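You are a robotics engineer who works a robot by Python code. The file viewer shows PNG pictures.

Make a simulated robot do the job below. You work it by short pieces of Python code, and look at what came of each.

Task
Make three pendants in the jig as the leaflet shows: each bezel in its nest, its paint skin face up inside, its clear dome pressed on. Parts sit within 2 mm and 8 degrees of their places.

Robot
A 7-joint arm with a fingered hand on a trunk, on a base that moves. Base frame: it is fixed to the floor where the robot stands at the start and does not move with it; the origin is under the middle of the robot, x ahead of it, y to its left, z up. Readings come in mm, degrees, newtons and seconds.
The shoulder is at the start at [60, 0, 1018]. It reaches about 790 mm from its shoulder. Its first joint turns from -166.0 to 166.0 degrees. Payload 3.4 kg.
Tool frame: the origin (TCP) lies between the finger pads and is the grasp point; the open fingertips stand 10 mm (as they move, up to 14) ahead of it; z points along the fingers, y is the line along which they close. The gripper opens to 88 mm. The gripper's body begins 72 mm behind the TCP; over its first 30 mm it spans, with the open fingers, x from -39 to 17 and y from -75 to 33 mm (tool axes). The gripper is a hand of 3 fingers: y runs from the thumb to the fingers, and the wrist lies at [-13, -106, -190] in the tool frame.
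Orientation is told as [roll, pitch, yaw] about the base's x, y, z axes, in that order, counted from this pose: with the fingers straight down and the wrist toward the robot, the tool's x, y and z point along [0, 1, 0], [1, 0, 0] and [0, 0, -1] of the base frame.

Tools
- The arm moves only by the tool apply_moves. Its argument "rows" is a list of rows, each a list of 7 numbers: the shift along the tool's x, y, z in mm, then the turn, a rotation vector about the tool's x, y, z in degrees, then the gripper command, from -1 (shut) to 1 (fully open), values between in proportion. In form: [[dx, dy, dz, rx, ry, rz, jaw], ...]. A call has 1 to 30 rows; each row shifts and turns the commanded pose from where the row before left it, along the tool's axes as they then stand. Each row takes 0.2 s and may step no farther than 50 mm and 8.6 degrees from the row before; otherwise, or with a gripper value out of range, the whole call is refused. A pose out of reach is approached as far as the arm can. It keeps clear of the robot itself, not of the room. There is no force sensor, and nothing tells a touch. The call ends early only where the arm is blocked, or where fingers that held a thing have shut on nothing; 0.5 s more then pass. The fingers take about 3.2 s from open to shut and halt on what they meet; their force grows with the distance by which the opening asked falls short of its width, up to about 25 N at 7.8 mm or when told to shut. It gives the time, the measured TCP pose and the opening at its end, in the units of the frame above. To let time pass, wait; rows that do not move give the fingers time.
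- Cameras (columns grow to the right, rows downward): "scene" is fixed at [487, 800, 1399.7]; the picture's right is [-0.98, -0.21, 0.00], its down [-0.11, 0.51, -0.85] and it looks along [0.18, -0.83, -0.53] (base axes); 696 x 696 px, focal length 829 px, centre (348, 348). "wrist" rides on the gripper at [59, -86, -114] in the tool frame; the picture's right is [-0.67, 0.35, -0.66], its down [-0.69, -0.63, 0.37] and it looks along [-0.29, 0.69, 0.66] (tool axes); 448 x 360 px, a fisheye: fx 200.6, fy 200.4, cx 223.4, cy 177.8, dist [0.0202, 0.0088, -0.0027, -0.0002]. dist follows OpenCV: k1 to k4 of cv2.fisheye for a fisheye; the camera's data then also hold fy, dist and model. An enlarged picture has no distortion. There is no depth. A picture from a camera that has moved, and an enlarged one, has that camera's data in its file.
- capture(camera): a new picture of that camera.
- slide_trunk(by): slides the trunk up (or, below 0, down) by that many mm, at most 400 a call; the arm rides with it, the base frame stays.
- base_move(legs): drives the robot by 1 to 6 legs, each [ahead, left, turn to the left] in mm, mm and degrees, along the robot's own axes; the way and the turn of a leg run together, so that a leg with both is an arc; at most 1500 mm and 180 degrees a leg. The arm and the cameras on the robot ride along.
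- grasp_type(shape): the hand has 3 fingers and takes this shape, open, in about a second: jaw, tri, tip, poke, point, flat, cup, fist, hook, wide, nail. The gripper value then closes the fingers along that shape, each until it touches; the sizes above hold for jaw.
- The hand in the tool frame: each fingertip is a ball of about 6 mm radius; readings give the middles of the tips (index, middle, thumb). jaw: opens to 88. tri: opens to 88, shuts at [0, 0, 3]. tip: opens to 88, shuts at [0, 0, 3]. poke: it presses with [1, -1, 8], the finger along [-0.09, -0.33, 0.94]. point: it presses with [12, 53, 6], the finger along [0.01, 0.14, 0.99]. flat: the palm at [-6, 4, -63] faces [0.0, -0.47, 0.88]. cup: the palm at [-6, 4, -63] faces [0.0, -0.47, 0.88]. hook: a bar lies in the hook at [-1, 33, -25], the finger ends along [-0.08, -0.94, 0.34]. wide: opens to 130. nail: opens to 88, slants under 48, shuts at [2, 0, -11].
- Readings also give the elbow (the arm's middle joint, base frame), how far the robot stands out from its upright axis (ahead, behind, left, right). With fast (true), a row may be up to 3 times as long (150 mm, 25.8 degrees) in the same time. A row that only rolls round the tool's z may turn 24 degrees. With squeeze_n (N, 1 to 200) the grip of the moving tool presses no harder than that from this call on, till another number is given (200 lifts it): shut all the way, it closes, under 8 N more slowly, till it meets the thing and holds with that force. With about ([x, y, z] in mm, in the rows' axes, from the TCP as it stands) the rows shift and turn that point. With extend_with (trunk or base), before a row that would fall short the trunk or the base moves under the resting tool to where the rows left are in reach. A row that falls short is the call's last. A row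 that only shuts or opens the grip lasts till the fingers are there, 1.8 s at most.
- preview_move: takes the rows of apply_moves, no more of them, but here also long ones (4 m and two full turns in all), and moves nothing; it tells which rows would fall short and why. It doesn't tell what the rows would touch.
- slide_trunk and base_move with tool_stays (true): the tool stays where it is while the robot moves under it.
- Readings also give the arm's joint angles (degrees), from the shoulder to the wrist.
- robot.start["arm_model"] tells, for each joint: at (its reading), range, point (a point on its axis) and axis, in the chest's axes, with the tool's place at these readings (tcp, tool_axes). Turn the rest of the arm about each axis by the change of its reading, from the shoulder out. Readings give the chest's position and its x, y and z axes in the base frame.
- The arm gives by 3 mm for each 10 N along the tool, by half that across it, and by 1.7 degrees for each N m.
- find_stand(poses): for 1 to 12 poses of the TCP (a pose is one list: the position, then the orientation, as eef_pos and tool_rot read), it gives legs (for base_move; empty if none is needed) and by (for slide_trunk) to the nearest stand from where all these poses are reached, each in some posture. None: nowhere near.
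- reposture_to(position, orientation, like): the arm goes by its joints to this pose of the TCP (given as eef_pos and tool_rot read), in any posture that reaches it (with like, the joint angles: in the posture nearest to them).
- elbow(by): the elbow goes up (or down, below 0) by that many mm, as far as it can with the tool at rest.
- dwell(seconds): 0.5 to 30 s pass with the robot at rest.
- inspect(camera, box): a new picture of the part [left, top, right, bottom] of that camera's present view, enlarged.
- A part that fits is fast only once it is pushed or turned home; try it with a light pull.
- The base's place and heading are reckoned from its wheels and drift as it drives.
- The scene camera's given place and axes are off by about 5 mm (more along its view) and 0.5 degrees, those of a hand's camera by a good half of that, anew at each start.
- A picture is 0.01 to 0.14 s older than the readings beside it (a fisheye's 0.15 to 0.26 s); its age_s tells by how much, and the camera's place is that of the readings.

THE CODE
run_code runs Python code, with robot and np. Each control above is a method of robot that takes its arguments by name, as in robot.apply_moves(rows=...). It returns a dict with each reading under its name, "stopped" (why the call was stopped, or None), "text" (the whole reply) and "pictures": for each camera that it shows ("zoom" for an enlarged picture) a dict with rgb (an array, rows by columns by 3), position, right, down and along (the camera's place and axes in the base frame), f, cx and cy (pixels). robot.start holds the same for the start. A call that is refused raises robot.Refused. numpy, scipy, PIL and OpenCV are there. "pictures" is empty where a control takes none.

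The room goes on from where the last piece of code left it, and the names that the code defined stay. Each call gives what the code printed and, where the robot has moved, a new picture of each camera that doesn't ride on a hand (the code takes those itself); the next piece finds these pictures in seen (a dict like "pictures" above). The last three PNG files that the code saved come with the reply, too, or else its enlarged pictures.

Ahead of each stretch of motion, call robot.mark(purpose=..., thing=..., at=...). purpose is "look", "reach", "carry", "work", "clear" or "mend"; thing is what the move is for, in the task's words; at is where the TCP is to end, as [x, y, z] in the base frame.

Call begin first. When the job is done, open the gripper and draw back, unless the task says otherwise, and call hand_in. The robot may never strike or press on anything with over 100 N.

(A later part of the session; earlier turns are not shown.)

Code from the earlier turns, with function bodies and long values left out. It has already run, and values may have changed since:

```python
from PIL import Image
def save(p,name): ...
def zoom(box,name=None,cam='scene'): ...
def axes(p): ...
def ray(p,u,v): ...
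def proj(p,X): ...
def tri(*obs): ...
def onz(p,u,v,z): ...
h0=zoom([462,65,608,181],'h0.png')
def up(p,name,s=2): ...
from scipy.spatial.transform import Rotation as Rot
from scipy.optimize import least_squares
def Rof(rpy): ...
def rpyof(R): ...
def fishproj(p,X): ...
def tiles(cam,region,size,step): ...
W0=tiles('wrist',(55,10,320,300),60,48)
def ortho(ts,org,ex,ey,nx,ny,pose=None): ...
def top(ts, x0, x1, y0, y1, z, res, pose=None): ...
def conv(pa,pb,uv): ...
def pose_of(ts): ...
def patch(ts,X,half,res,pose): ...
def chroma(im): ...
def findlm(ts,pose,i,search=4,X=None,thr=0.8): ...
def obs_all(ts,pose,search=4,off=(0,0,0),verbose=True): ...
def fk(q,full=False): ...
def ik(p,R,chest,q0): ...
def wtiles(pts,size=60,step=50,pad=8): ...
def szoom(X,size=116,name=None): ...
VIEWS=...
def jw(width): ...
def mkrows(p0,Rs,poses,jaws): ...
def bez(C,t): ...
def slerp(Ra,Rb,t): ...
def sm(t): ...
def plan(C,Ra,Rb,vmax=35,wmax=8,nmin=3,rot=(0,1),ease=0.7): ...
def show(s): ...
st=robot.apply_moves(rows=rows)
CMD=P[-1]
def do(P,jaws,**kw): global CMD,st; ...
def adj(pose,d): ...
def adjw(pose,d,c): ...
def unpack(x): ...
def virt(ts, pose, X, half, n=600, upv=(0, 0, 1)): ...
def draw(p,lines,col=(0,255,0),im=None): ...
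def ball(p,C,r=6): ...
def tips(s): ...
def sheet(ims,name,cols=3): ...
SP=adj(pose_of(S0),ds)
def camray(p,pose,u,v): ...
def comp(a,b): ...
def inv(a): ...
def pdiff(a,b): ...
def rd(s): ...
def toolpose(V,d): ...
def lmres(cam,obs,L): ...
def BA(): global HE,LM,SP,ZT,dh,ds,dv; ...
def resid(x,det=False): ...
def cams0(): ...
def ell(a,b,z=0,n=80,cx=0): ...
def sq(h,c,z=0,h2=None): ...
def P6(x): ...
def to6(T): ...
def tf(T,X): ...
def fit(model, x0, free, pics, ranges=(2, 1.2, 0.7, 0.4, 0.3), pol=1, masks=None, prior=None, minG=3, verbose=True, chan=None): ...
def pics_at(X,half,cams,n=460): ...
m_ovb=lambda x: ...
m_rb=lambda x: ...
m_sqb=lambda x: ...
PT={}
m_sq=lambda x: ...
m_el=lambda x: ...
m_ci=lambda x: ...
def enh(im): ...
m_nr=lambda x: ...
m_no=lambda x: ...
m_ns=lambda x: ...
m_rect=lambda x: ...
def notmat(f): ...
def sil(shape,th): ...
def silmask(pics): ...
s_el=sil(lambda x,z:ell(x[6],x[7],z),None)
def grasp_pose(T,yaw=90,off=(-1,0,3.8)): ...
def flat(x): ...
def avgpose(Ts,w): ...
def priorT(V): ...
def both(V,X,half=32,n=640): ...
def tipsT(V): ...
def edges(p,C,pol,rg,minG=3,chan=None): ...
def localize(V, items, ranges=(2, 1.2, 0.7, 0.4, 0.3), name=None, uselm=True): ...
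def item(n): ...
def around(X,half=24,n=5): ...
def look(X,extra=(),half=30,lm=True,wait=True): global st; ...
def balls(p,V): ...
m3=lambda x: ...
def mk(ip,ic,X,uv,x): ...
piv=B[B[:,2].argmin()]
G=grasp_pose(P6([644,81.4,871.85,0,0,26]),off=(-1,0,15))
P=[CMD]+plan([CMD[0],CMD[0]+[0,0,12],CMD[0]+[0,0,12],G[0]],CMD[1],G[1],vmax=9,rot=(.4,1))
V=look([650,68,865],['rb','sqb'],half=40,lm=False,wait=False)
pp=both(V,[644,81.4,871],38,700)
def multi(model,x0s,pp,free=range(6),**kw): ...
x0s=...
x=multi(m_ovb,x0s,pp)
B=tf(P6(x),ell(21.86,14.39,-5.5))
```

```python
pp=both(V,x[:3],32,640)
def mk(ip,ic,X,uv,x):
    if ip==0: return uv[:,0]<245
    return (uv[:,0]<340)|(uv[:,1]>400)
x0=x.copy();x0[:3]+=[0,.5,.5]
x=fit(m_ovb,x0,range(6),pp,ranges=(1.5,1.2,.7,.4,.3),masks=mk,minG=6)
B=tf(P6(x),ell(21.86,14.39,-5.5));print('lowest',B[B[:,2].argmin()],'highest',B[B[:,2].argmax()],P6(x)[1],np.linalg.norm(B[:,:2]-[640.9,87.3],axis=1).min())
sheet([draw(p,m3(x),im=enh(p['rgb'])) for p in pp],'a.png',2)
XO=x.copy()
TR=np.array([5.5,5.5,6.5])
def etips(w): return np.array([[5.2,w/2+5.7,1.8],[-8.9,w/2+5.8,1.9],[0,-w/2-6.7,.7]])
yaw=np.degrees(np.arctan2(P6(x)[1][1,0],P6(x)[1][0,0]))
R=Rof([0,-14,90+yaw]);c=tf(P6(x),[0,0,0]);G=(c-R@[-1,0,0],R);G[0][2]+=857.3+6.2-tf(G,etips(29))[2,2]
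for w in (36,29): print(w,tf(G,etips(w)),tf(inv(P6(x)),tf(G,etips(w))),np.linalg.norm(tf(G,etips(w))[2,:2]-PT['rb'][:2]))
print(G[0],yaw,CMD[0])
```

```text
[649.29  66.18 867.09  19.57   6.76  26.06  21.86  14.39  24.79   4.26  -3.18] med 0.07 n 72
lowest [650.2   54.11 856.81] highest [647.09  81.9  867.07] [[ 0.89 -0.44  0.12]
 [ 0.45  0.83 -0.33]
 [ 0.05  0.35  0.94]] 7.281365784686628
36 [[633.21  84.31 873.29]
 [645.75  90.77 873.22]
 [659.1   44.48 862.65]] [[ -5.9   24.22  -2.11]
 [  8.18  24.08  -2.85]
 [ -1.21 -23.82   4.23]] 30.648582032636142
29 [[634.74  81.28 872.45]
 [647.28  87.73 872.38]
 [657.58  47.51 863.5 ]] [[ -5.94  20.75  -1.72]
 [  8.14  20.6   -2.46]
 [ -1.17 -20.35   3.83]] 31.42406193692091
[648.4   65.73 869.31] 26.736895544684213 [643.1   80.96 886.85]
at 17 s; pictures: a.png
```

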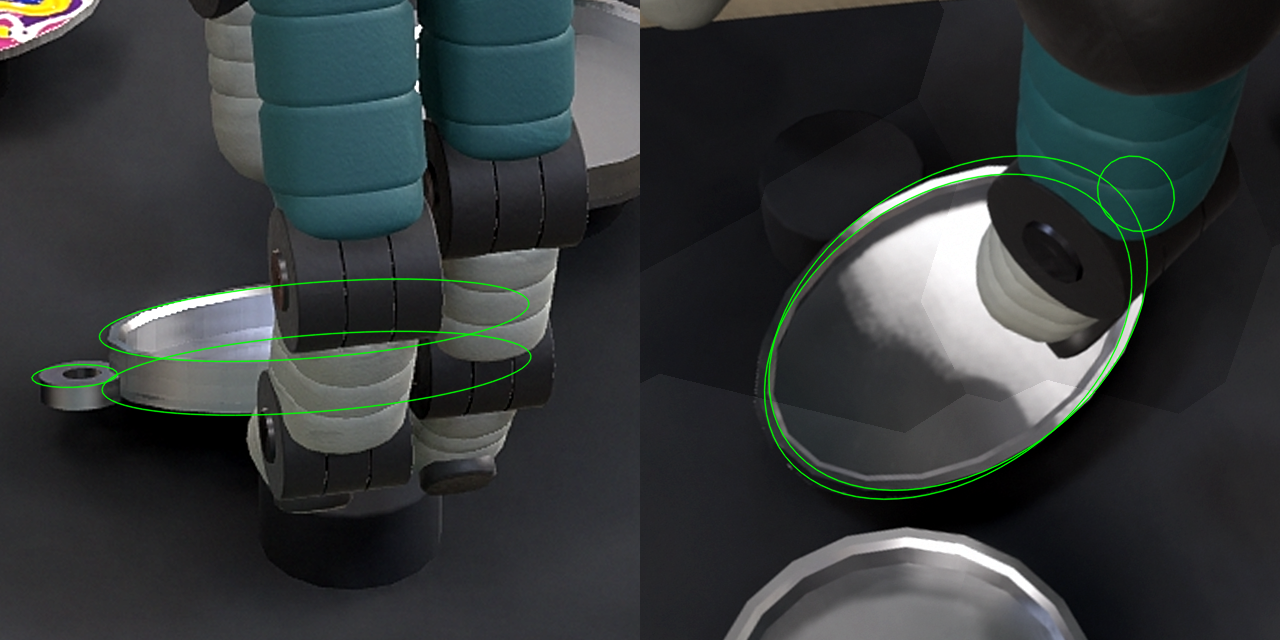

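```python
def fitpts(model,x0,free,pts,prior=None):
    # pts: (pic, curve index, [(u,v),..])
    x=np.array(x0,float);free=list(free)
    def f(y):
        xx=x.copy();xx[free]=y;cur=model(xx);o=[]
        for p,ic,q in pts:
            uv=proj(p,cur[ic]);a=uv[:-1];d=uv[1:]-a;s=p['f']/np.linalg.norm(cur[ic].mean(0)-p['position'])
            for k in np.array(q,float):
                t=np.clip(((k-a)*d).sum(1)/(d*d).sum(1),0,1);e=k-(a+t[:,None]*d);n=np.linalg.norm(e,axis=1);j=n.argmin()
                o.append(n[j]*np.sign(d[j,0]*e[j,1]-d[j,1]*e[j,0])/s)
        return np.r_[o,prior(xx) if prior else [],1e-2*(y-x[free])]
    r=least_squares(f,x[free]);x[free]=r.x;print(x,np.abs(r.fun).max().round(2));return x
q=np.array([(985,168),(930,177),(822,245),(780,320),(769,420),(790,456),(870,484),(980,463),(1120,345)])-[640,0]
x=fitpts(m3,XO,range(6),[(pp[1],0,q),(pp[0],0,[(109,332),(150,305),(265,286),(200,360)]),(pp[0],1,[(41,378),(84,362),(75,388)]),(pp[0],2,[(200,409),(245,411)])])
x=fit(m_ovb,x,range(6),pp,ranges=(.4,.3),masks=mk,minG=2)
B=tf(P6(x),ell(21.86,14.39,-5.5));print('lowest',B[B[:,2].argmin()],'highest',B[B[:,2].argmax()],P6(x)[1],np.linalg.norm(B[:,:2]-[640.9,87.3],axis=1).min())
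sheet([draw(p,m3(x),im=enh(p['rgb'])) for p in pp],'a.png',2)
XO=x.copy()
yaw=np.degrees(np.arctan2(P6(x)[1][1,0],P6(x)[1][0,0]))
R=Rof([0,-14,90+yaw]);c=tf(P6(x),[0,0,0]);G=(c-R@[-1,0,0],R);G[0][2]+=857.3+6.2-tf(G,etips(29))[2,2]
for w in (36,29): print(w,tf(G,etips(w)),tf(inv(P6(x)),tf(G,etips(w))),np.linalg.norm(tf(G,etips(w))[2,:2]-PT['rb'][:2]))
print(G[0],yaw,CMD[0])
```

```text
[648.61  65.88 867.56  18.82   7.78  23.96  21.86  14.39  24.79   4.26  -3.18] 0.76
[648.48  65.8  866.97  18.72   6.82  22.6   21.86  14.39  24.79   4.26  -3.18] med 0.044 n 104
lowest [651.73  54.54 856.9 ] highest [643.93  80.57 866.7 ] [[ 0.92 -0.38  0.12]
 [ 0.4   0.86 -0.32]
 [ 0.02  0.34  0.94]] 7.376021678972665
36 [[633.44  84.81 873.29]
 [646.32  90.55 873.22]
 [657.06  43.59 862.65]] [[ -6.08  24.23  -1.9 ]
 [  8.02  24.22  -2.27]
 [ -1.08 -23.84   4.04]] 28.486943836695666
29 [[634.8   81.7  872.45]
 [647.68  87.44 872.38]
 [655.71  46.7  863.5 ]] [[ -6.09  20.74  -1.54]
 [  8.    20.74  -1.91]
 [ -1.07 -20.36   3.68]] 29.51344810605338
[647.56  65.4  869.31] 23.527871813450844 [643.1   80.96 886.85]
at 17 s; pictures: a.png
```

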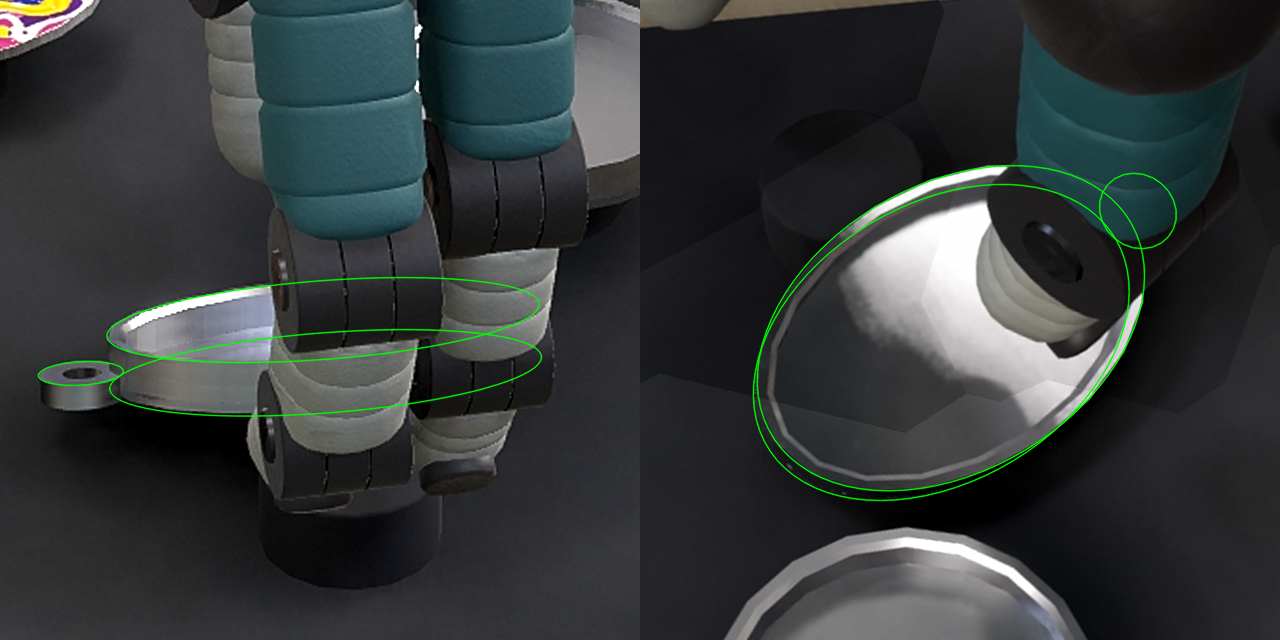

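```python
OFF=np.array([.7,.8,0])
tg=G[0]-OFF+[0,0,.3]
robot.mark(purpose='mend',thing='oval bezel',at=tg.tolist())
P=plan([CMD[0],tg+[0,0,16],tg+[0,0,10],tg],CMD[1],G[1],vmax=7,wmax=6,rot=(0,.7))
do(P,jw(36))
V=look(XO,['rb','sqb'],lm=False);show(st)
localize(V,[item('rb'),item('sqb')])
pp=both(V,XO[:3],38,700)
x=fit(m_ovb,XO,range(6),pp,ranges=(.7,.4,.3))
print(tf(V['T'],etips(36)))
sheet([draw(p,m_ovb(XO)+balls(p,V),im=enh(p['rgb'])) for p in pp],'a.png',2)
```

```text
{'stopped': None, 'time': 18.6, 'eef_pos': [647.4, 65.1, 871.5], 'tool_rot': [0.1, -14.0, 113.4], 'width': 35.8, 'fingertips': [[5.7, 24.0, 3.8], [-8.5, 24.3, 2.9], [0.0, -23.5, 1.8]], 'joint angles': [7.7, 40.4, -13.2, 88.5, 42.3, 94.1, -147.8]}
cmd [646.86  64.6  869.61] [ -0.   -14.   113.53]
{'stopped': None, 'time': 19.1, 'eef_pos': [647.6, 64.9, 871.4], 'tool_rot': [0.1, -13.9, 113.3], 'width': 35.7, 'fingertips': [[5.7, 24.0, 3.8], [-8.5, 24.3, 2.9], [0.0, -23.5, 1.8]], 'joint angles': [7.7, 40.4, -13.3, 88.5, 42.2, 94.0, -147.7]}
true-cmd [ 0.81  0.53  2.94 -0.22  0.03  0.02] read-cmd [ 1.08  0.71  2.51 -0.14  0.11 -0.11] med 0.034 [77, 19, 78, 16] []
[648.46  65.82 867.1   18.07   6.76  22.95  21.86  14.39  24.79   4.26  -3.18] med 0.038 n 106
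[[633.55  84.56 876.47]
 [646.42  90.3  876.37]
 [657.18  43.3  865.97]]
at 19 s; pictures: scene, a.png
```

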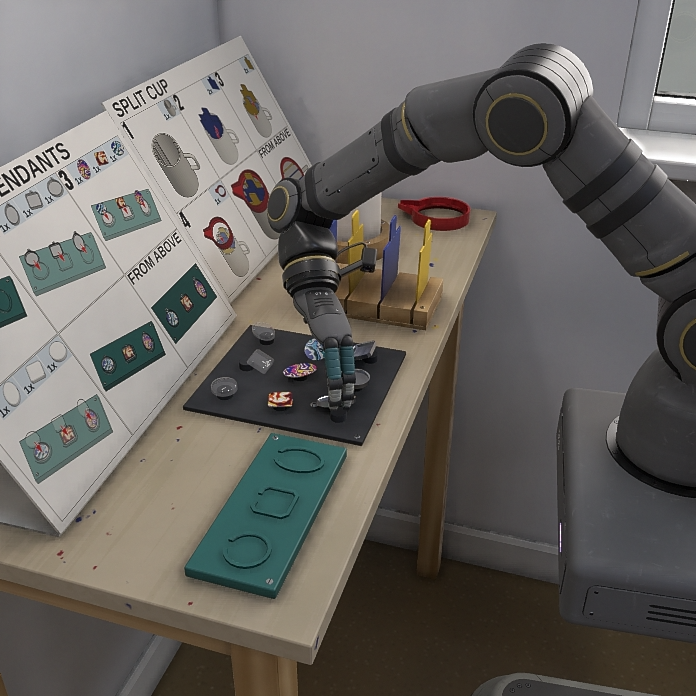

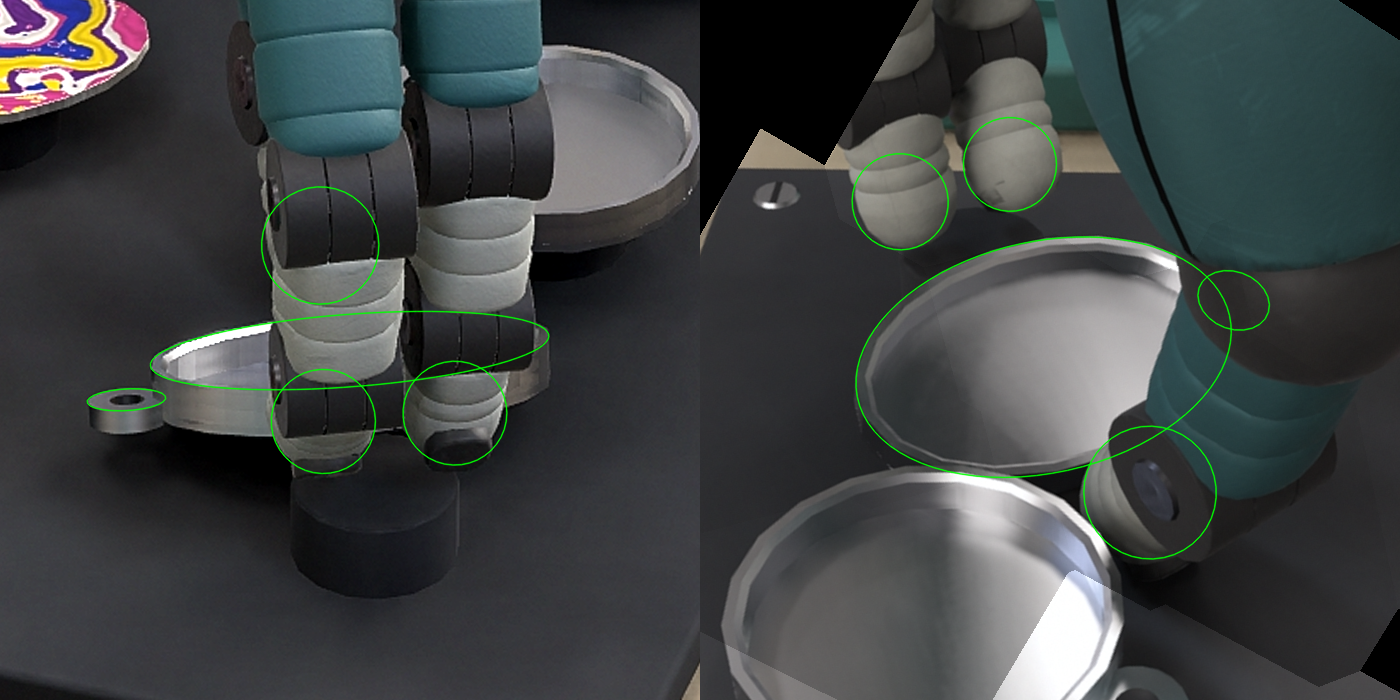

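```python
do([(CMD[0]+[0,0,1.4],CMD[1]),(CMD[0]+[0,0,1.4],CMD[1])],[jw(36),jw(26.5)],squeeze_n=2)
V=look(XO,['rb','sqb'],lm=False);show(st)
localize(V,[item('rb'),item('sqb')])
pp=both(V,XO[:3],38,700)
x=fit(m_ovb,XO,range(6),pp,ranges=(1.2,.7,.4,.3))
print(tf(inv(P6(x)),tipsT(V)))
sheet([draw(p,m_ovb(x)+balls(p,V),im=enh(p['rgb'])) for p in pp],'a.png',2)
```

```text
{'stopped': None, 'time': 20.7, 'eef_pos': [647.3, 64.2, 872.4], 'tool_rot': [0.2, -14.0, 113.3], 'width': 27.6, 'fingertips': [[5.2, 18.5, 3.0], [-9.1, 19.5, 2.4], [0.1, -20.2, 2.2]], 'joint angles': [7.8, 40.5, -13.3, 88.4, 42.2, 94.1, -147.8]}
cmd [646.86  64.6  871.01] [ -0.   -14.   113.53]
{'stopped': None, 'time': 21.2, 'eef_pos': [647.3, 64.2, 872.4], 'tool_rot': [0.2, -14.0, 113.3], 'width': 28.4, 'fingertips': [[5.2, 18.5, 3.0], [-9.1, 19.5, 2.4], [0.1, -20.2, 2.2]], 'joint angles': [7.8, 40.5, -13.3, 88.4, 42.2, 94.1, -147.8]}
true-cmd [ 0.97 -0.1   1.27 -0.18  0.05  0.03] read-cmd [ 1.26 -0.66  1.32 -0.13  0.14 -0.06] med 0.034 [76, 19, 78, 16] []
[648.89  65.35 867.01  17.2    8.01  23.76  21.86  14.39  24.79   4.26  -3.18] med 0.051 n 111
[[ -6.05  19.68   0.42]
 [  8.26  20.4    1.06]
 [ -1.9  -18.9    4.67]]
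at 21 s; pictures: scene, a.png
```

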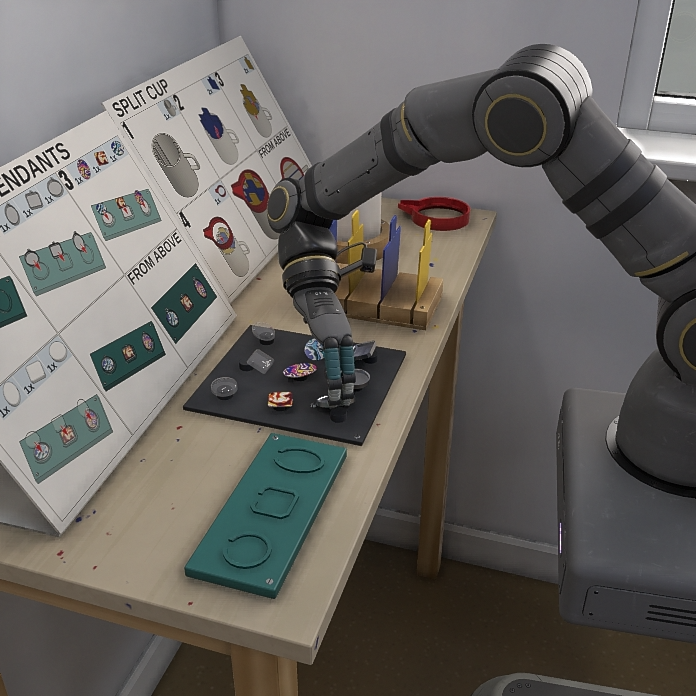

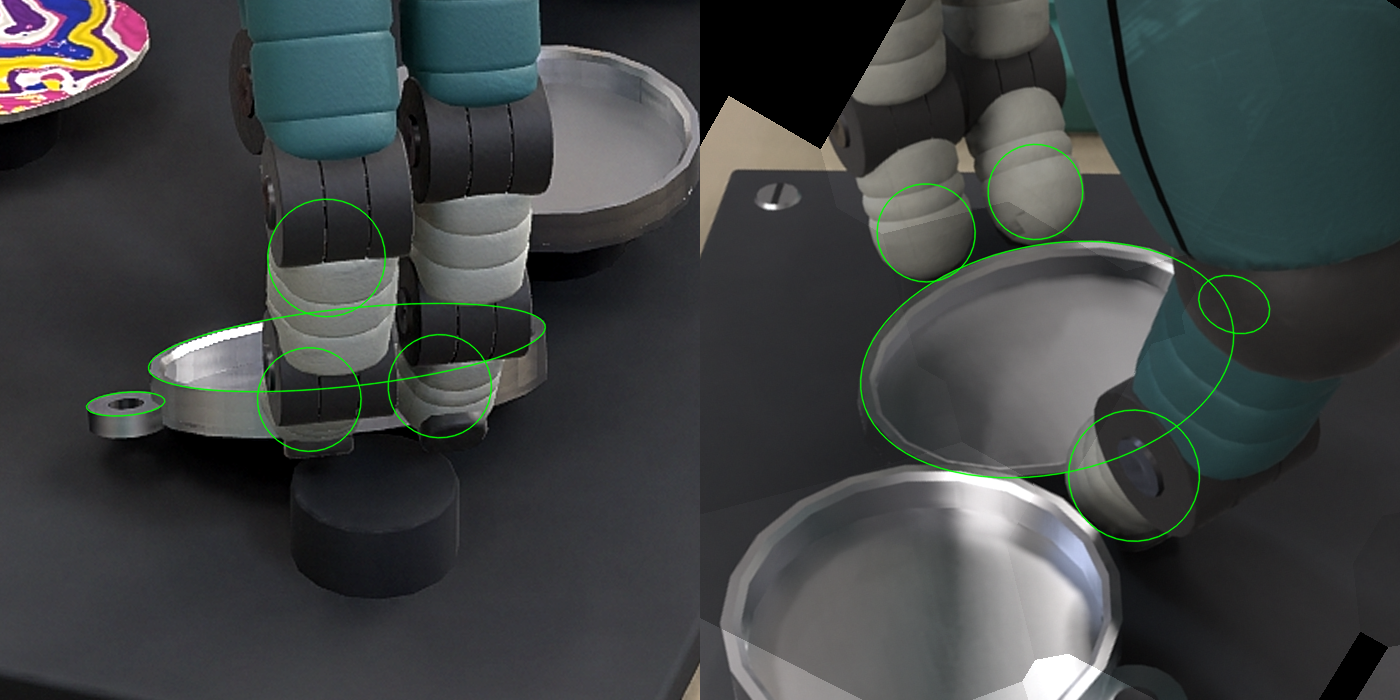

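```python
XO=x.copy();Hh=comp(inv(V['T']),P6(XO))
th=np.array([0,-20.2,2.1]);t0=tf(CMD,th);Re=Rof([0,-1,103]);t1=np.r_[np.array([660,52])-OFF[:2]+(Re@th)[:2],t0[2]-.3]
P=[]
for s in np.arange(1,9)/8:
    u=.5*sm(s)+.5*s;R=Rof([0,-14+13*sm((u-.55)/.45),113.53-10.53*u]);t=bez([t0,t0+[5,-9,.5],t1],min(1,u*1.15));P.append((t-R@th,R))
print(np.array([tf(p,[[-9,19.5,3]])[0] for p in P]))
robot.mark(purpose='mend',thing='oval bezel',at=P[-1][0].tolist())
do(P,jw(26.5))
V=look([660,52,863],['rb','sqb'],lm=False);show(st)
localize(V,[item('rb'),item('sqb')])
x0=np.r_[to6(comp(V['T'],Hh)),XO[6:]];print(x0)
pp=both(V,x0[:3],38,700)
x=fit(m_ovb,x0,range(6),pp,ranges=(2,1.2,.7,.4,.3))
print(tf(inv(P6(x)),tipsT(V)),tipsT(V))
sheet([draw(p,m_ovb(x)+balls(p,V),im=enh(p['rgb'])) for p in pp],'a.png',2)
```

```text
[[648.84  84.6  872.9 ]
 [651.04  82.38 872.98]
 [653.64  79.82 873.01]
 [656.43  77.17 872.96]
 [659.1   74.88 871.63]
 [661.46  73.19 867.55]
 [663.04  72.26 864.4 ]
 [663.67  72.27 863.58]]
{'stopped': None, 'time': 23.3, 'eef_pos': [660.0, 51.3, 866.6], 'tool_rot': [0.1, -1.1, 102.9], 'width': 28.5, 'fingertips': [[5.2, 18.5, 3.0], [-9.1, 19.5, 2.4], [0.1, -20.2, 2.2]], 'joint angles': [3.6, 33.1, -16.5, 96.1, 41.2, 79.5, -140.0]}
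cmd [659.3   51.2  866.24] [ -0.  -1. 103.]
{'stopped': None, 'time': 23.8, 'eef_pos': [659.8, 51.2, 866.6], 'tool_rot': [0.1, -1.1, 102.9], 'width': 28.5, 'fingertips': [[5.2, 18.5, 3.0], [-9.1, 19.5, 2.4], [0.1, -20.2, 2.2]], 'joint angles': [3.6, 33.1, -16.5, 96.1, 41.2, 79.5, -140.1]}
true-cmd [ 0.12  0.09  1.39 -0.06  0.08  0.  ] read-cmd [ 0.75  0.25  1.    0.05  0.12 -0.06] med 0.031 [80, 19, 77, 16] [18]
[660.88  50.78 862.41   5.73   1.93  14.28  21.86  14.39  24.79   4.26  -3.18]
[660.49  49.99 863.6    6.9   -0.2   15.57  21.86  14.39  24.79   4.26  -3.18] med 0.023 n 23
[[ -5.05  20.33  -0.81]
 [  9.3   20.72  -0.78]
 [ -1.59 -18.3    3.67]] [[650.18  68.19 864.94]
 [663.89  72.37 865.54]
 [663.86  31.62 865.09]]
at 24 s; pictures: scene, a.png
```

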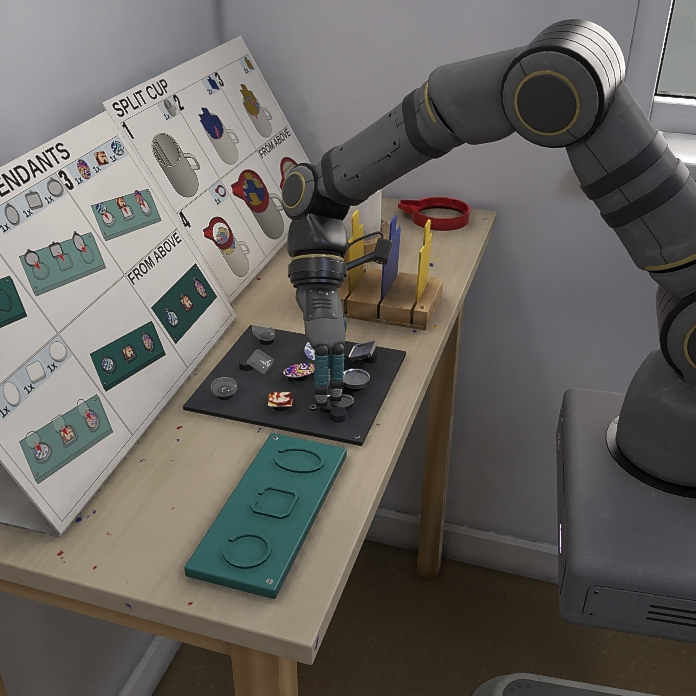

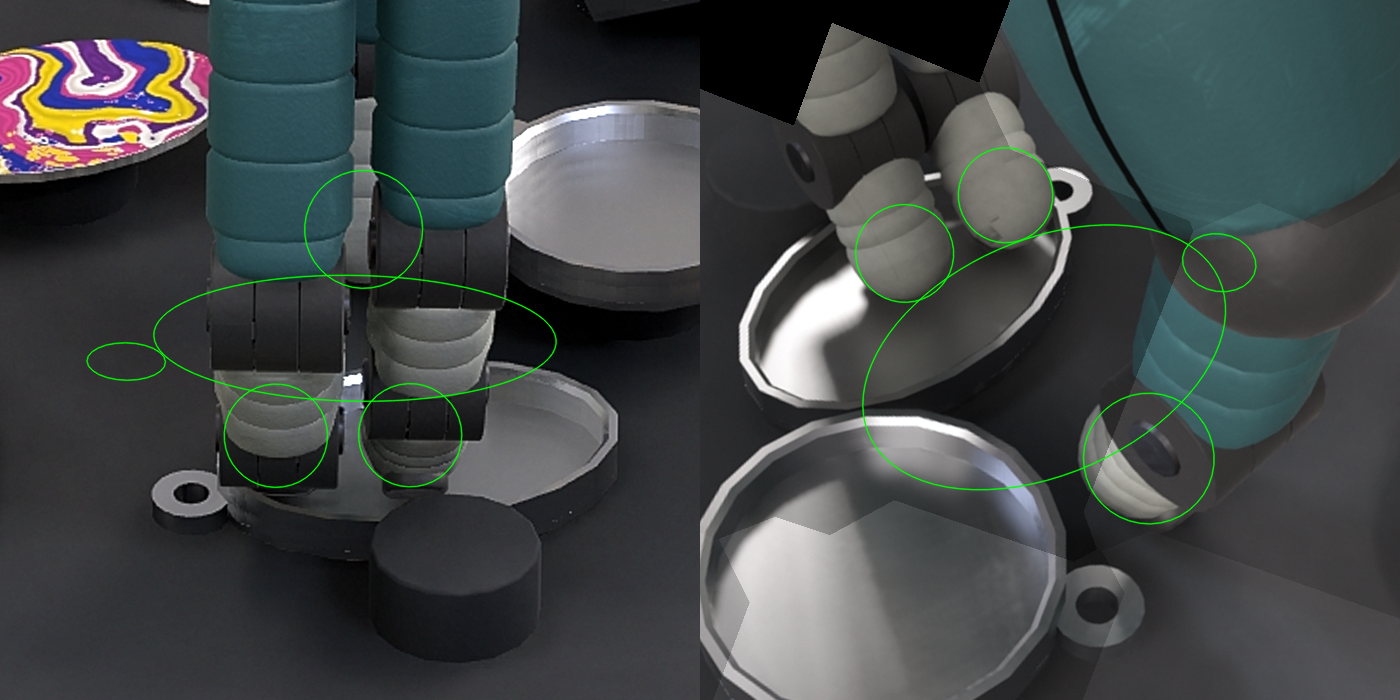

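```python
V=look([650,65,863],['rb','sqb'],lm=False,wait=False)
localize(V,[item('rb'),item('sqb')])
Lp=tri((pp[0],190,492),(pp[1],363,188))[0];print(Lp)
pp=both(V,[652,62,863],36,700)
x0s=[np.r_[Lp-tf(P6([0,0,0,0,0,yw]),[24.79,0,-3.18]),0,0,yw,XO[6:]] for yw in (22,27,32)]
x=multi(m_ovb,x0s,pp);XO=x.copy()
print(tf(inv(P6(x)),tipsT(V)),tipsT(V),'post in part',tf(inv(P6(x)),[640.9,87.3,866.4]))
sheet([draw(p,m_ovb(x)+balls(p,V),im=enh(p['rgb'])) for p in pp],'a.png',2)
```

```text
true-cmd [ 0.11  0.09  1.4  -0.04  0.1   0.02] read-cmd [ 0.75  0.25  1.    0.05  0.12 -0.06] med 0.034 [79, 19, 78, 15] [18]
[672.58  76.68 859.9 ]
(np.int64(138), array([649.89,  66.01, 862.88,  -0.15,  -0.  ,  25.77,  21.86,  14.39,  24.79,   4.26,  -3.18]))
[[  1.19   1.84   2.09]
 [ 15.36  -0.35   2.69]
 [ -2.37 -37.04   2.12]] [[650.16  68.19 864.97]
 [663.87  72.37 865.56]
 [663.85  31.62 865.09]] post in part [ 1.16 23.07  3.57]
at 24 s; pictures: a.png
```

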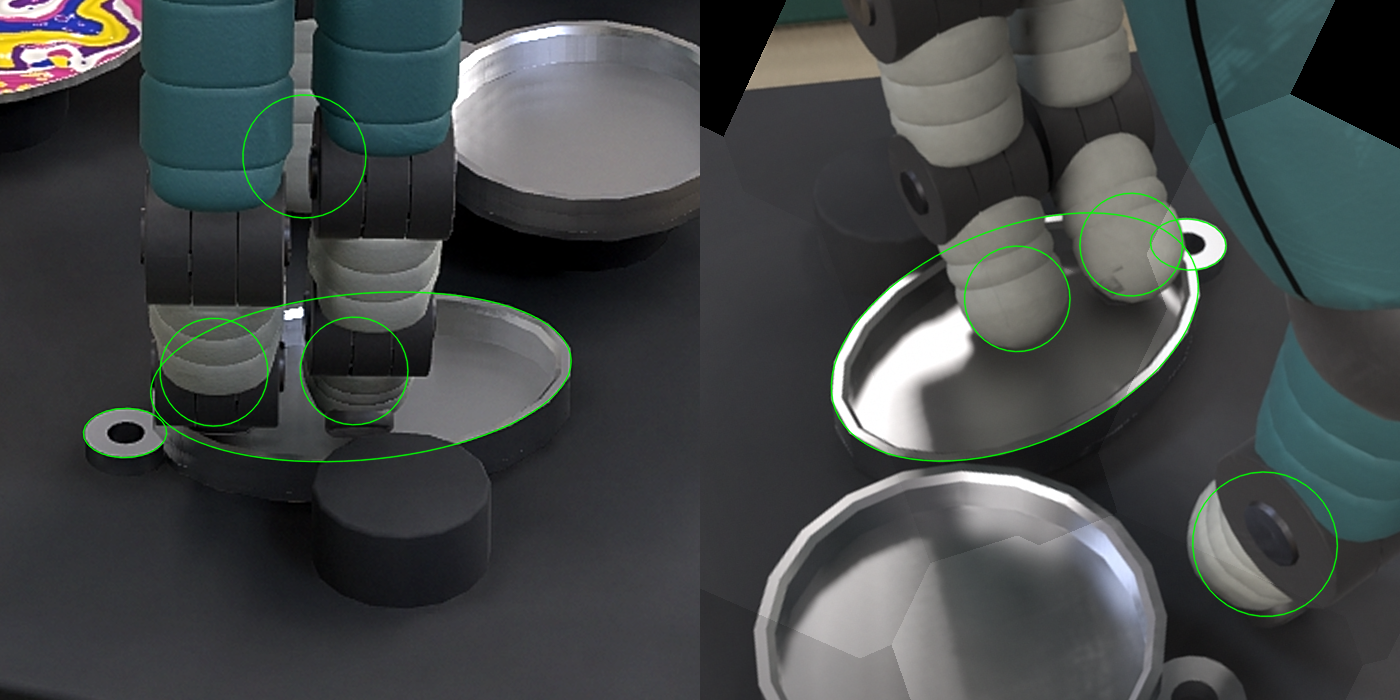

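```python
tg=CMD[0]+[9,-15,.3]
robot.mark(purpose='mend',thing='oval bezel',at=tg.tolist())
do(plan([CMD[0],tg],CMD[1],CMD[1],vmax=4.5),jw(26.5))
V=look([658,54,863],['rb','sqb'],lm=False);show(st)
localize(V,[item('rb'),item('sqb')])
pp=both(V,[658,54,863],36,700)
x0s=[np.r_[658,cy,862.9,0,0,yw,XO[6:]] for yw in (-5,5,15,25) for cy in (51,55,58)]
x=multi(m_ovb,x0s,pp,free=[0,1,5]);XO=x.copy()
print(tf(inv(P6(x)),tipsT(V)),'post in part',tf(inv(P6(x)),[640.9,87.3,866.4]))
sheet([draw(p,m_ovb(x)+balls(p,V),im=enh(p['rgb'])) for p in pp],'a.png',2)
```

```text
{'stopped': None, 'time': 25.5, 'eef_pos': [669.2, 36.5, 867.0], 'tool_rot': [0.1, -1.1, 102.9], 'width': 27.4, 'fingertips': [[4.7, 17.6, 4.5], [-9.1, 19.5, 2.4], [0.1, -20.2, 2.2]], 'joint angles': [5.4, 35.7, -16.7, 92.0, 40.9, 81.6, -140.4]}
cmd [668.3   36.2  866.54] [ -0.  -1. 103.]
{'stopped': None, 'time': 26.0, 'eef_pos': [669.2, 36.3, 867.2], 'tool_rot': [0.1, -1.1, 102.9], 'width': 26.9, 'fingertips': [[4.8, 18.6, 4.0], [-9.1, 19.5, 2.4], [0.1, -20.2, 2.2]], 'joint angles': [5.4, 35.6, -16.7, 91.9, 40.9, 81.7, -140.4]}
true-cmd [ 0.3   0.27  1.71 -0.    0.1   0.05] read-cmd [ 0.59  0.21  1.19  0.09  0.17 -0.02] med 0.035 [65, 21, 78, 15] []
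(np.int64(126), array([657.91,  55.04, 862.9 ,   0.  ,   0.  ,  18.12,  21.86,  14.39,  24.79,   4.26,  -3.18]))
[[  1.23  -1.96   1.69]
 [ 15.16  -2.32   3.28]
 [  2.49 -41.05   2.79]] post in part [-6.14 35.95  3.5 ]
at 26 s; pictures: scene, a.png
```

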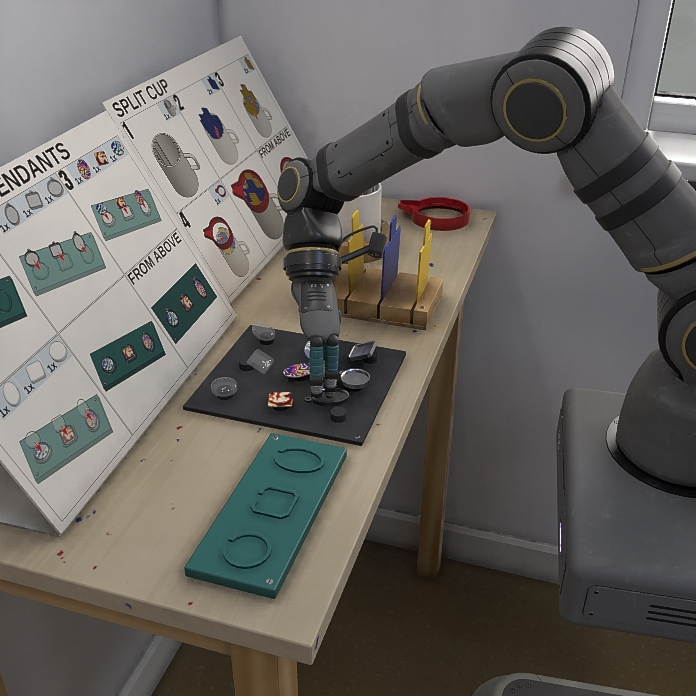

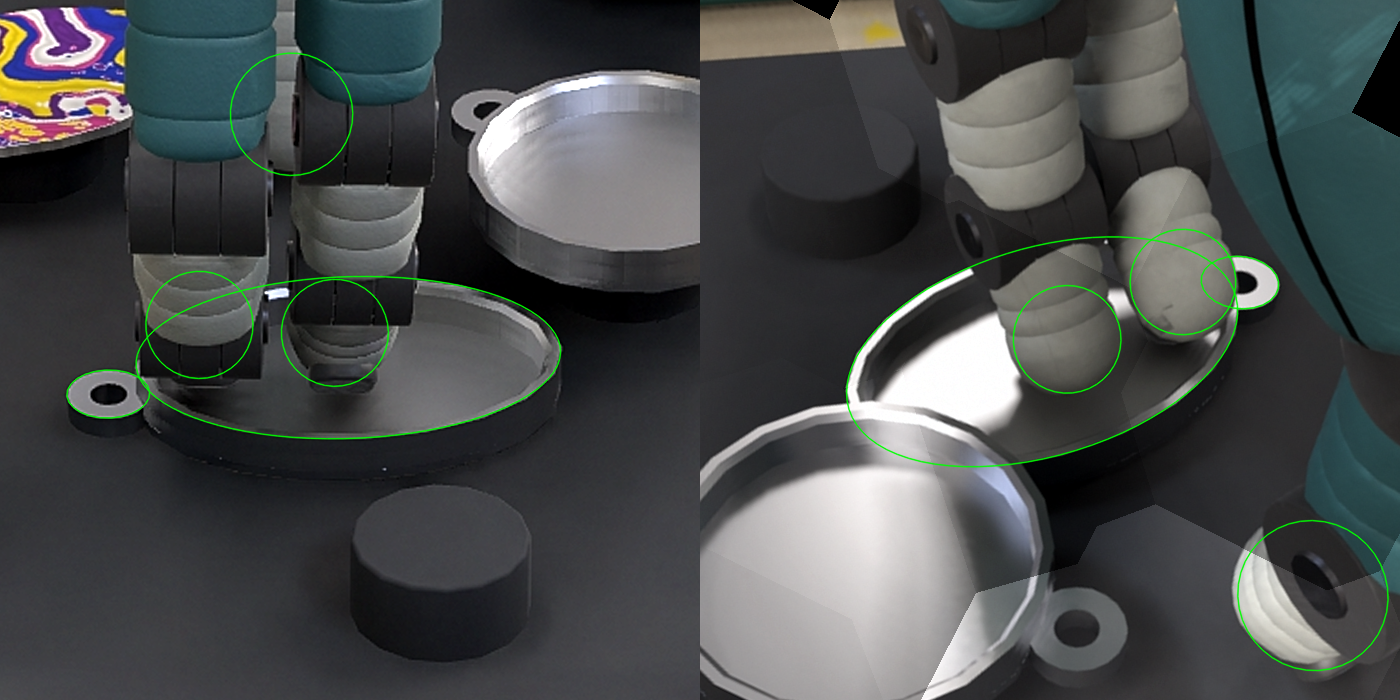

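```python
PT['ovb']=XO.copy()
G=grasp_pose(flat(XO),off=(1,0,24))
robot.mark(purpose='reach',thing='oval bezel',at=(G[0]-[0,0,22]).tolist())
do(plan([CMD[0],CMD[0]+[0,0,20],CMD[0]+[0,0,21],G[0]-[.4,.3,0]],CMD[1],G[1],vmax=14,rot=(.3,1)),[jw(27),jw(27),jw(36),jw(44),jw(44)][:len(plan([CMD[0],CMD[0]+[0,0,20],CMD[0]+[0,0,21],G[0]-[.4,.3,0]],CMD[1],G[1],vmax=14,rot=(.3,1)))])
st=robot.grasp_type(shape='nail');print(st['text'])
do([CMD],jw(39))
V=look(XO,['rb','sqb'],lm=False);show(st)
V['ts']+=wtiles(tf(CMD,[[x,y,z] for x in (-10,10) for y in (-45,-30,-15,15,30,45) for z in (-25,-10,5)]))[0];V['s'].append(szoom(CMD[0]+[0,0,15]))
localize(V,[item('ovb'),item('rb'),item('sqb')])
pp=both(V,CMD[0]+[0,0,3],48,700)
sheet([draw(p,m_ovb(XO)+balls(p,V),im=enh(p['rgb'])) for p in pp],'a.png',2)
```

```text
{'stopped': None, 'time': 27.2, 'eef_pos': [657.2, 56.4, 887.1], 'tool_rot': [0.0, 0.0, 108.0], 'width': 36.5, 'fingertips': [[5.4, 23.4, 3.3], [-9.4, 24.0, 2.7], [-0.2, -25.1, 2.0]], 'joint angles': [2.7, 31.1, -15.8, 94.4, 37.7, 82.5, -140.0]}
cmd [658.47  55.05 886.9 ] [  0.     0.   108.12]
time: 28.1
eef_pos: [657.3, 56.5, 887.2]
tool_rot: [0.0, -0.1, 108.0]
width: 83.1
shape: nail
fingertips: [[-0.2, 49.7, 2.7], [-7.8, -2.4, -38.2], [0.0, -49.1, 0.5]]
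joint angles: [2.7, 31.2, -15.7, 94.4, 37.7, 82.6, -140.0]
elbow: [444.8, 57.5, 1221.6]
trunk travel left (down, up): [-491.0, 99.0]
robot x, y, heading: [219.2, 69.2, 0.1]
stands out: [535.0, 280.0, 270.0, 270.0]
chest position: [222.1, 71.4, 1017.6]
chest axes: [[1.0, 0.0025, 0.0001], [-0.0025, 1.0, -0.0004], [-0.0001, 0.0004, 1.0]]
{'stopped': None, 'time': 29.7, 'eef_pos': [657.3, 56.5, 887.2], 'tool_rot': [0.0, -0.1, 108.0], 'width': 39.5, 'fingertips': [[0.9, 24.7, -9.7], [-8.2, -2.9, -40.3], [-0.4, -25.9, -10.9]], 'joint angles': [2.7, 31.2, -15.7, 94.4, 37.7, 82.6, -140.0]}
cmd [658.47  55.05 886.9 ] [  0.     0.   108.12]
{'stopped': None, 'time': 30.2, 'eef_pos': [657.3, 56.5, 887.2], 'tool_rot': [0.0, -0.1, 108.0], 'width': 39.4, 'fingertips': [[0.9, 24.7, -9.7], [-8.2, -2.9, -40.3], [-0.4, -25.9, -10.9]], 'joint angles': [2.7, 31.2, -15.7, 94.4, 37.7, 82.6, -140.0]}
true-cmd [-0.49  0.4   0.28 -0.02  0.07 -0.06] read-cmd [-0.44  0.72 -0.22  0.06  0.1  -0.15] med 0.034 [49, 0, 74, 19, 77, 16] []
at 30 s; pictures: scene, a.png
```

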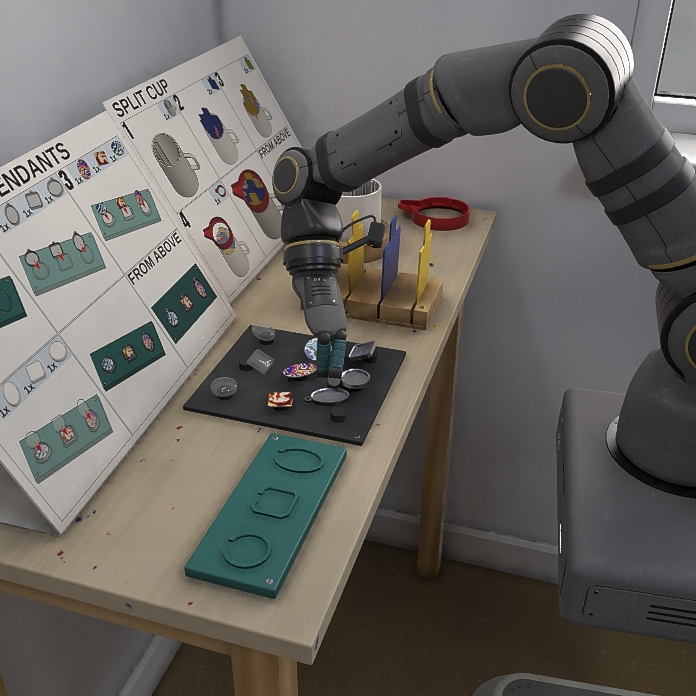

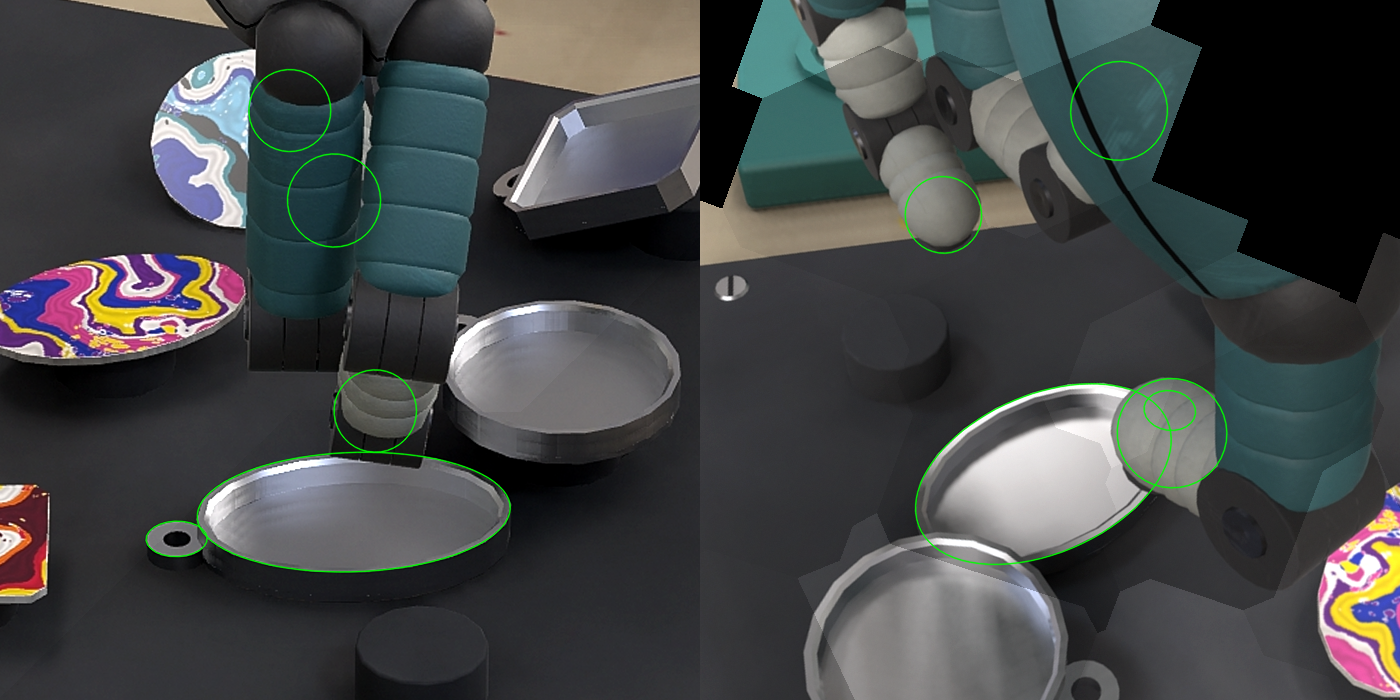

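```python
def onplane(p,u,v,T,ax,val):
    o,d=ray(p,u,v);o=tf(inv(T),o);d=T[1].T@d;return o+d*(val-o[ax])/d[ax]
print('thumb hinge',onplane(pp[1],547,531,V['T'],0,7.5),'ball',onplane(pp[1],465,432,V['T'],0,0))
print('index hinge',onplane(pp[1],166,140,V['T'],0,7.5),'ball',onplane(pp[1],243,210,V['T'],0,.5))
T0=VIEWS[0]['T']
print('open thumb hinge',onplane(h0,578,483,T0,0,7.5),'ball',onplane(h0,584,557,T0,0,.5),'nail',[onplane(h0,*q,T0,0,.5) for q in ((620,539),(618,577),(627,575))])
print('open index hinge',onplane(h0,119,484,T0,0,11.5),'ball',onplane(h0,92,537,T0,0,5.1),'nail',[onplane(h0,*q,T0,0,5.1) for q in ((66,512),(66,548),(58,546))])
a=virt([h0],SP,tf(T0,[0,-50,-3]),16,460);b=virt([h0],SP,tf(T0,[5,48,-3]),16,460)
c=virt(W0,VIEWS[0]['pose'],tf(T0,[0,-52,0]),16,460);d=virt([VIEWS[2]['hand']],SP,tf(VIEWS[2]['T'],[0,39,0]),20,460)
e=virt(V['ts'],V['pose'],tf(V['T'],[0,27,-11]),16,460);f=virt([VIEWS[1]['hand']],SP,tf(VIEWS[1]['T'],[0,-52,-5]),16,460)
sheet([enh(k['rgb']) for k in (a,b,c,d,e,f)],'a.png')
```

```text
thumb hinge [  7.5  -46.07 -22.09] ball [  0.   -25.15 -10.6 ]
index hinge [  7.5   33.15 -20.64] ball [ 0.5  25.49 -9.9 ]
open thumb hinge [  7.5  -37.95 -16.15] ball [  0.5  -41.84   1.1 ] nail [array([  0.5 , -48.23,  -3.08]), array([  0.5 , -49.01,   4.75]), array([  0.5 , -50.69,   4.21])]
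open index hinge [ 11.5   51.15 -11.27] ball [ 5.1  55.85  2.22] nail [array([ 5.1 , 61.52, -2.64]), array([ 5.1 , 60.91,  4.9 ]), array([ 5.1 , 62.56,  4.6 ])]
at 30 s; pictures: a.png
```

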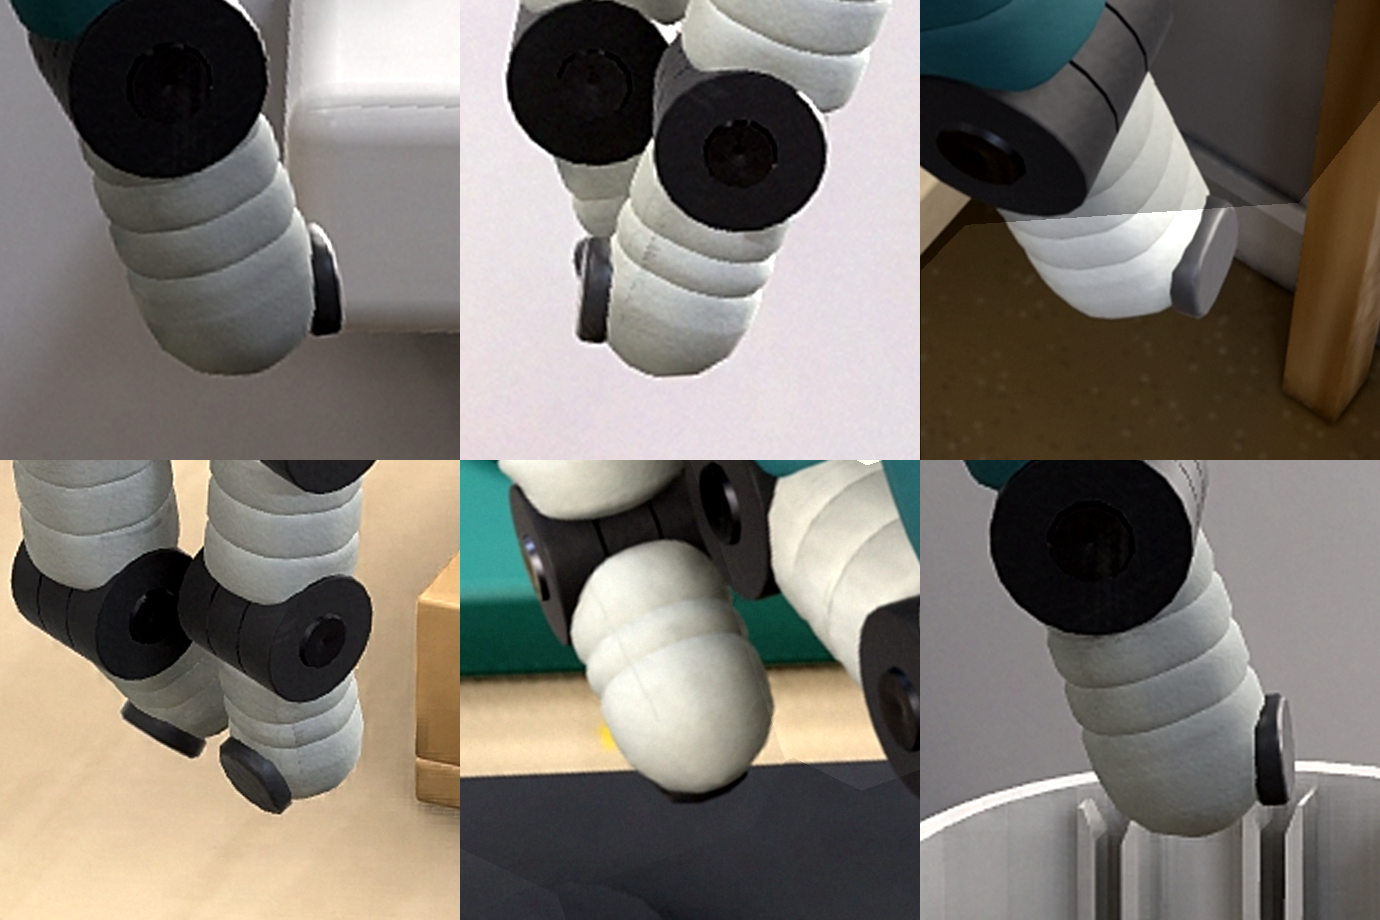

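```python
TI=(np.zeros(3),np.eye(3))
g=virt(V['ts'],HE,[0,-38,-15],26,780,(0,0,-1))
Image.fromarray(np.clip(255*(g['rgb']/255.)**.55,0,255).astype('uint8')).save('a.png')
```

```text
at 30 s; pictures: a.png
```

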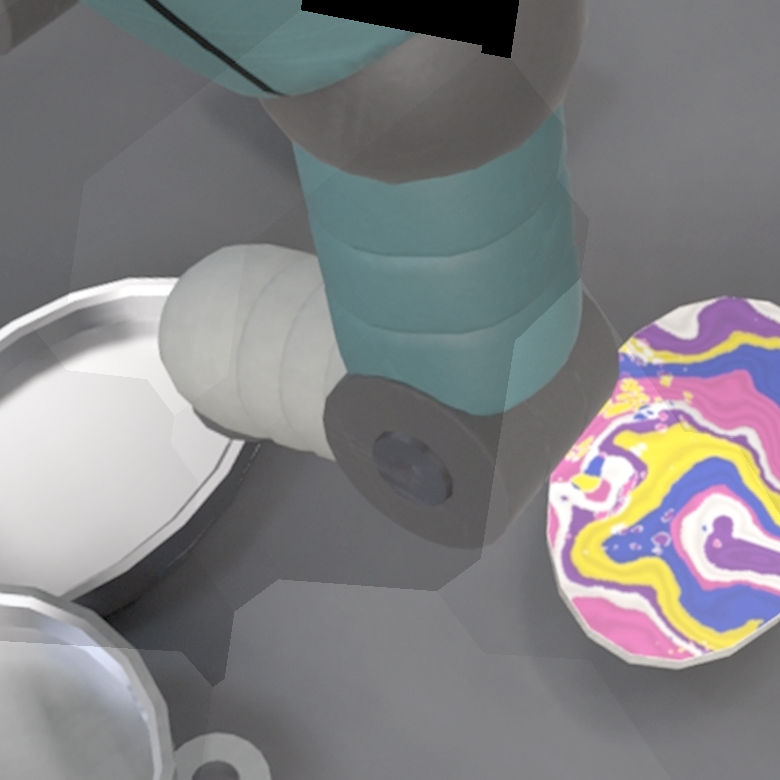

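```python
def cyl(x):
    R=Rot.from_euler('zy',x[3:5],degrees=True).as_matrix()@np.array([[0,0,1],[1,0,0],[0,1,0.]])
    return [tf((x[:3],R),ell(x[5],x[5],s*x[6])) for s in (1,-1)]
hx=fitpts(cyl,[0,-41,-19,0,0,6.85,7.3],range(5),[(g,0,[(324,415),(345,376),(400,381),(470,547),(420,538),(360,492),(330,447),(505,515)]),(g,1,[(583,283),(605,315),(618,360)])],prior=lambda x:[(np.linalg.norm(x[:3]-[0,-25.3,-10.7])-17.7)*.5])
G=grasp_pose(flat(XO),off=(1.1,0,-5.5))
sk=tf(inv(G),s_el(PT['ovs'])[0]);C=np.vstack(cyl(hx))+[0,6.9,0];print(C.min(0),C.max(0))
print('to skin',np.linalg.norm(C[:,None]-sk[None],axis=2).min(),'to round bezel',np.linalg.norm(C[:,None]-tf(inv(G),np.vstack(m_rb(PT['rb'])))[None],axis=2).min(),'post',tf(inv(G),[640.9,87.3,866.4]))
```

```text
[ -2.79 -42.8  -15.7   -5.     7.03   6.85   7.3 ] 0.36
[-11.04 -43.36 -23.39] [  5.45 -28.44  -8.02]
to skin 4.361824631343089 to round bezel 9.737199895074866 post [ 7.24 35.95 -9.  ]
at 30 s; pictures: none, as the robot has not moved
```

```python
tg=G[0]-[0,.3,.5]
robot.mark(purpose='reach',thing='oval bezel',at=tg.tolist())
do(plan([CMD[0],tg],CMD[1],G[1],vmax=8),jw(26),squeeze_n=6)
V=look(XO,['rb','sqb'],lm=False);show(st)
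localize(V,[item('rb'),item('sqb')])
pp=both(V,XO[:3],36,700)
x=fit(m_ovb,XO,range(6),pp,ranges=(1.2,.7,.4,.3));print('in tool',comp(inv(V['T']),P6(x))[0],tf(inv(P6(x)),tipsT(V)))
sheet([draw(p,m_ovb(x)+balls(p,V)[::2],im=enh(p['rgb'])) for p in pp],'a.png',2)
```

```text
{'stopped': None, 'time': 31.9, 'eef_pos': [659.6, 55.7, 857.1], 'tool_rot': [0.0, -0.1, 108.0], 'width': 26.4, 'fingertips': [[1.7, 18.8, -11.1], [-8.2, -2.9, -40.3], [1.0, -18.6, -12.0]], 'joint angles': [3.5, 34.8, -14.8, 94.7, 38.6, 79.3, -142.3]}
cmd [658.96  55.08 856.9 ] [  0.     0.   108.12]
{'stopped': None, 'time': 32.4, 'eef_pos': [659.5, 56.2, 857.1], 'tool_rot': [0.0, -0.1, 108.0], 'width': 26.4, 'fingertips': [[1.7, 18.8, -11.1], [-8.2, -2.9, -40.3], [1.0, -18.6, -12.0]], 'joint angles': [3.4, 34.7, -14.8, 94.8, 38.7, 79.3, -142.2]}
true-cmd [ 0.8   0.71  1.01  0.01  0.03 -0.08] read-cmd [ 1.29  0.63  0.23  0.09  0.02 -0.08] med 0.033 [66, 19, 77, 16] []
[657.89  55.04 862.83   0.31  -0.09  18.29  21.86  14.39  24.79   4.26  -3.18] med 0.037 n 136
in tool [ 2.02 -0.13 -4.92] [[  0.42  18.96   6.1 ]
 [ 10.33  -2.66  35.36]
 [  0.96 -18.44   7.16]]
at 32 s; pictures: scene, a.png
```

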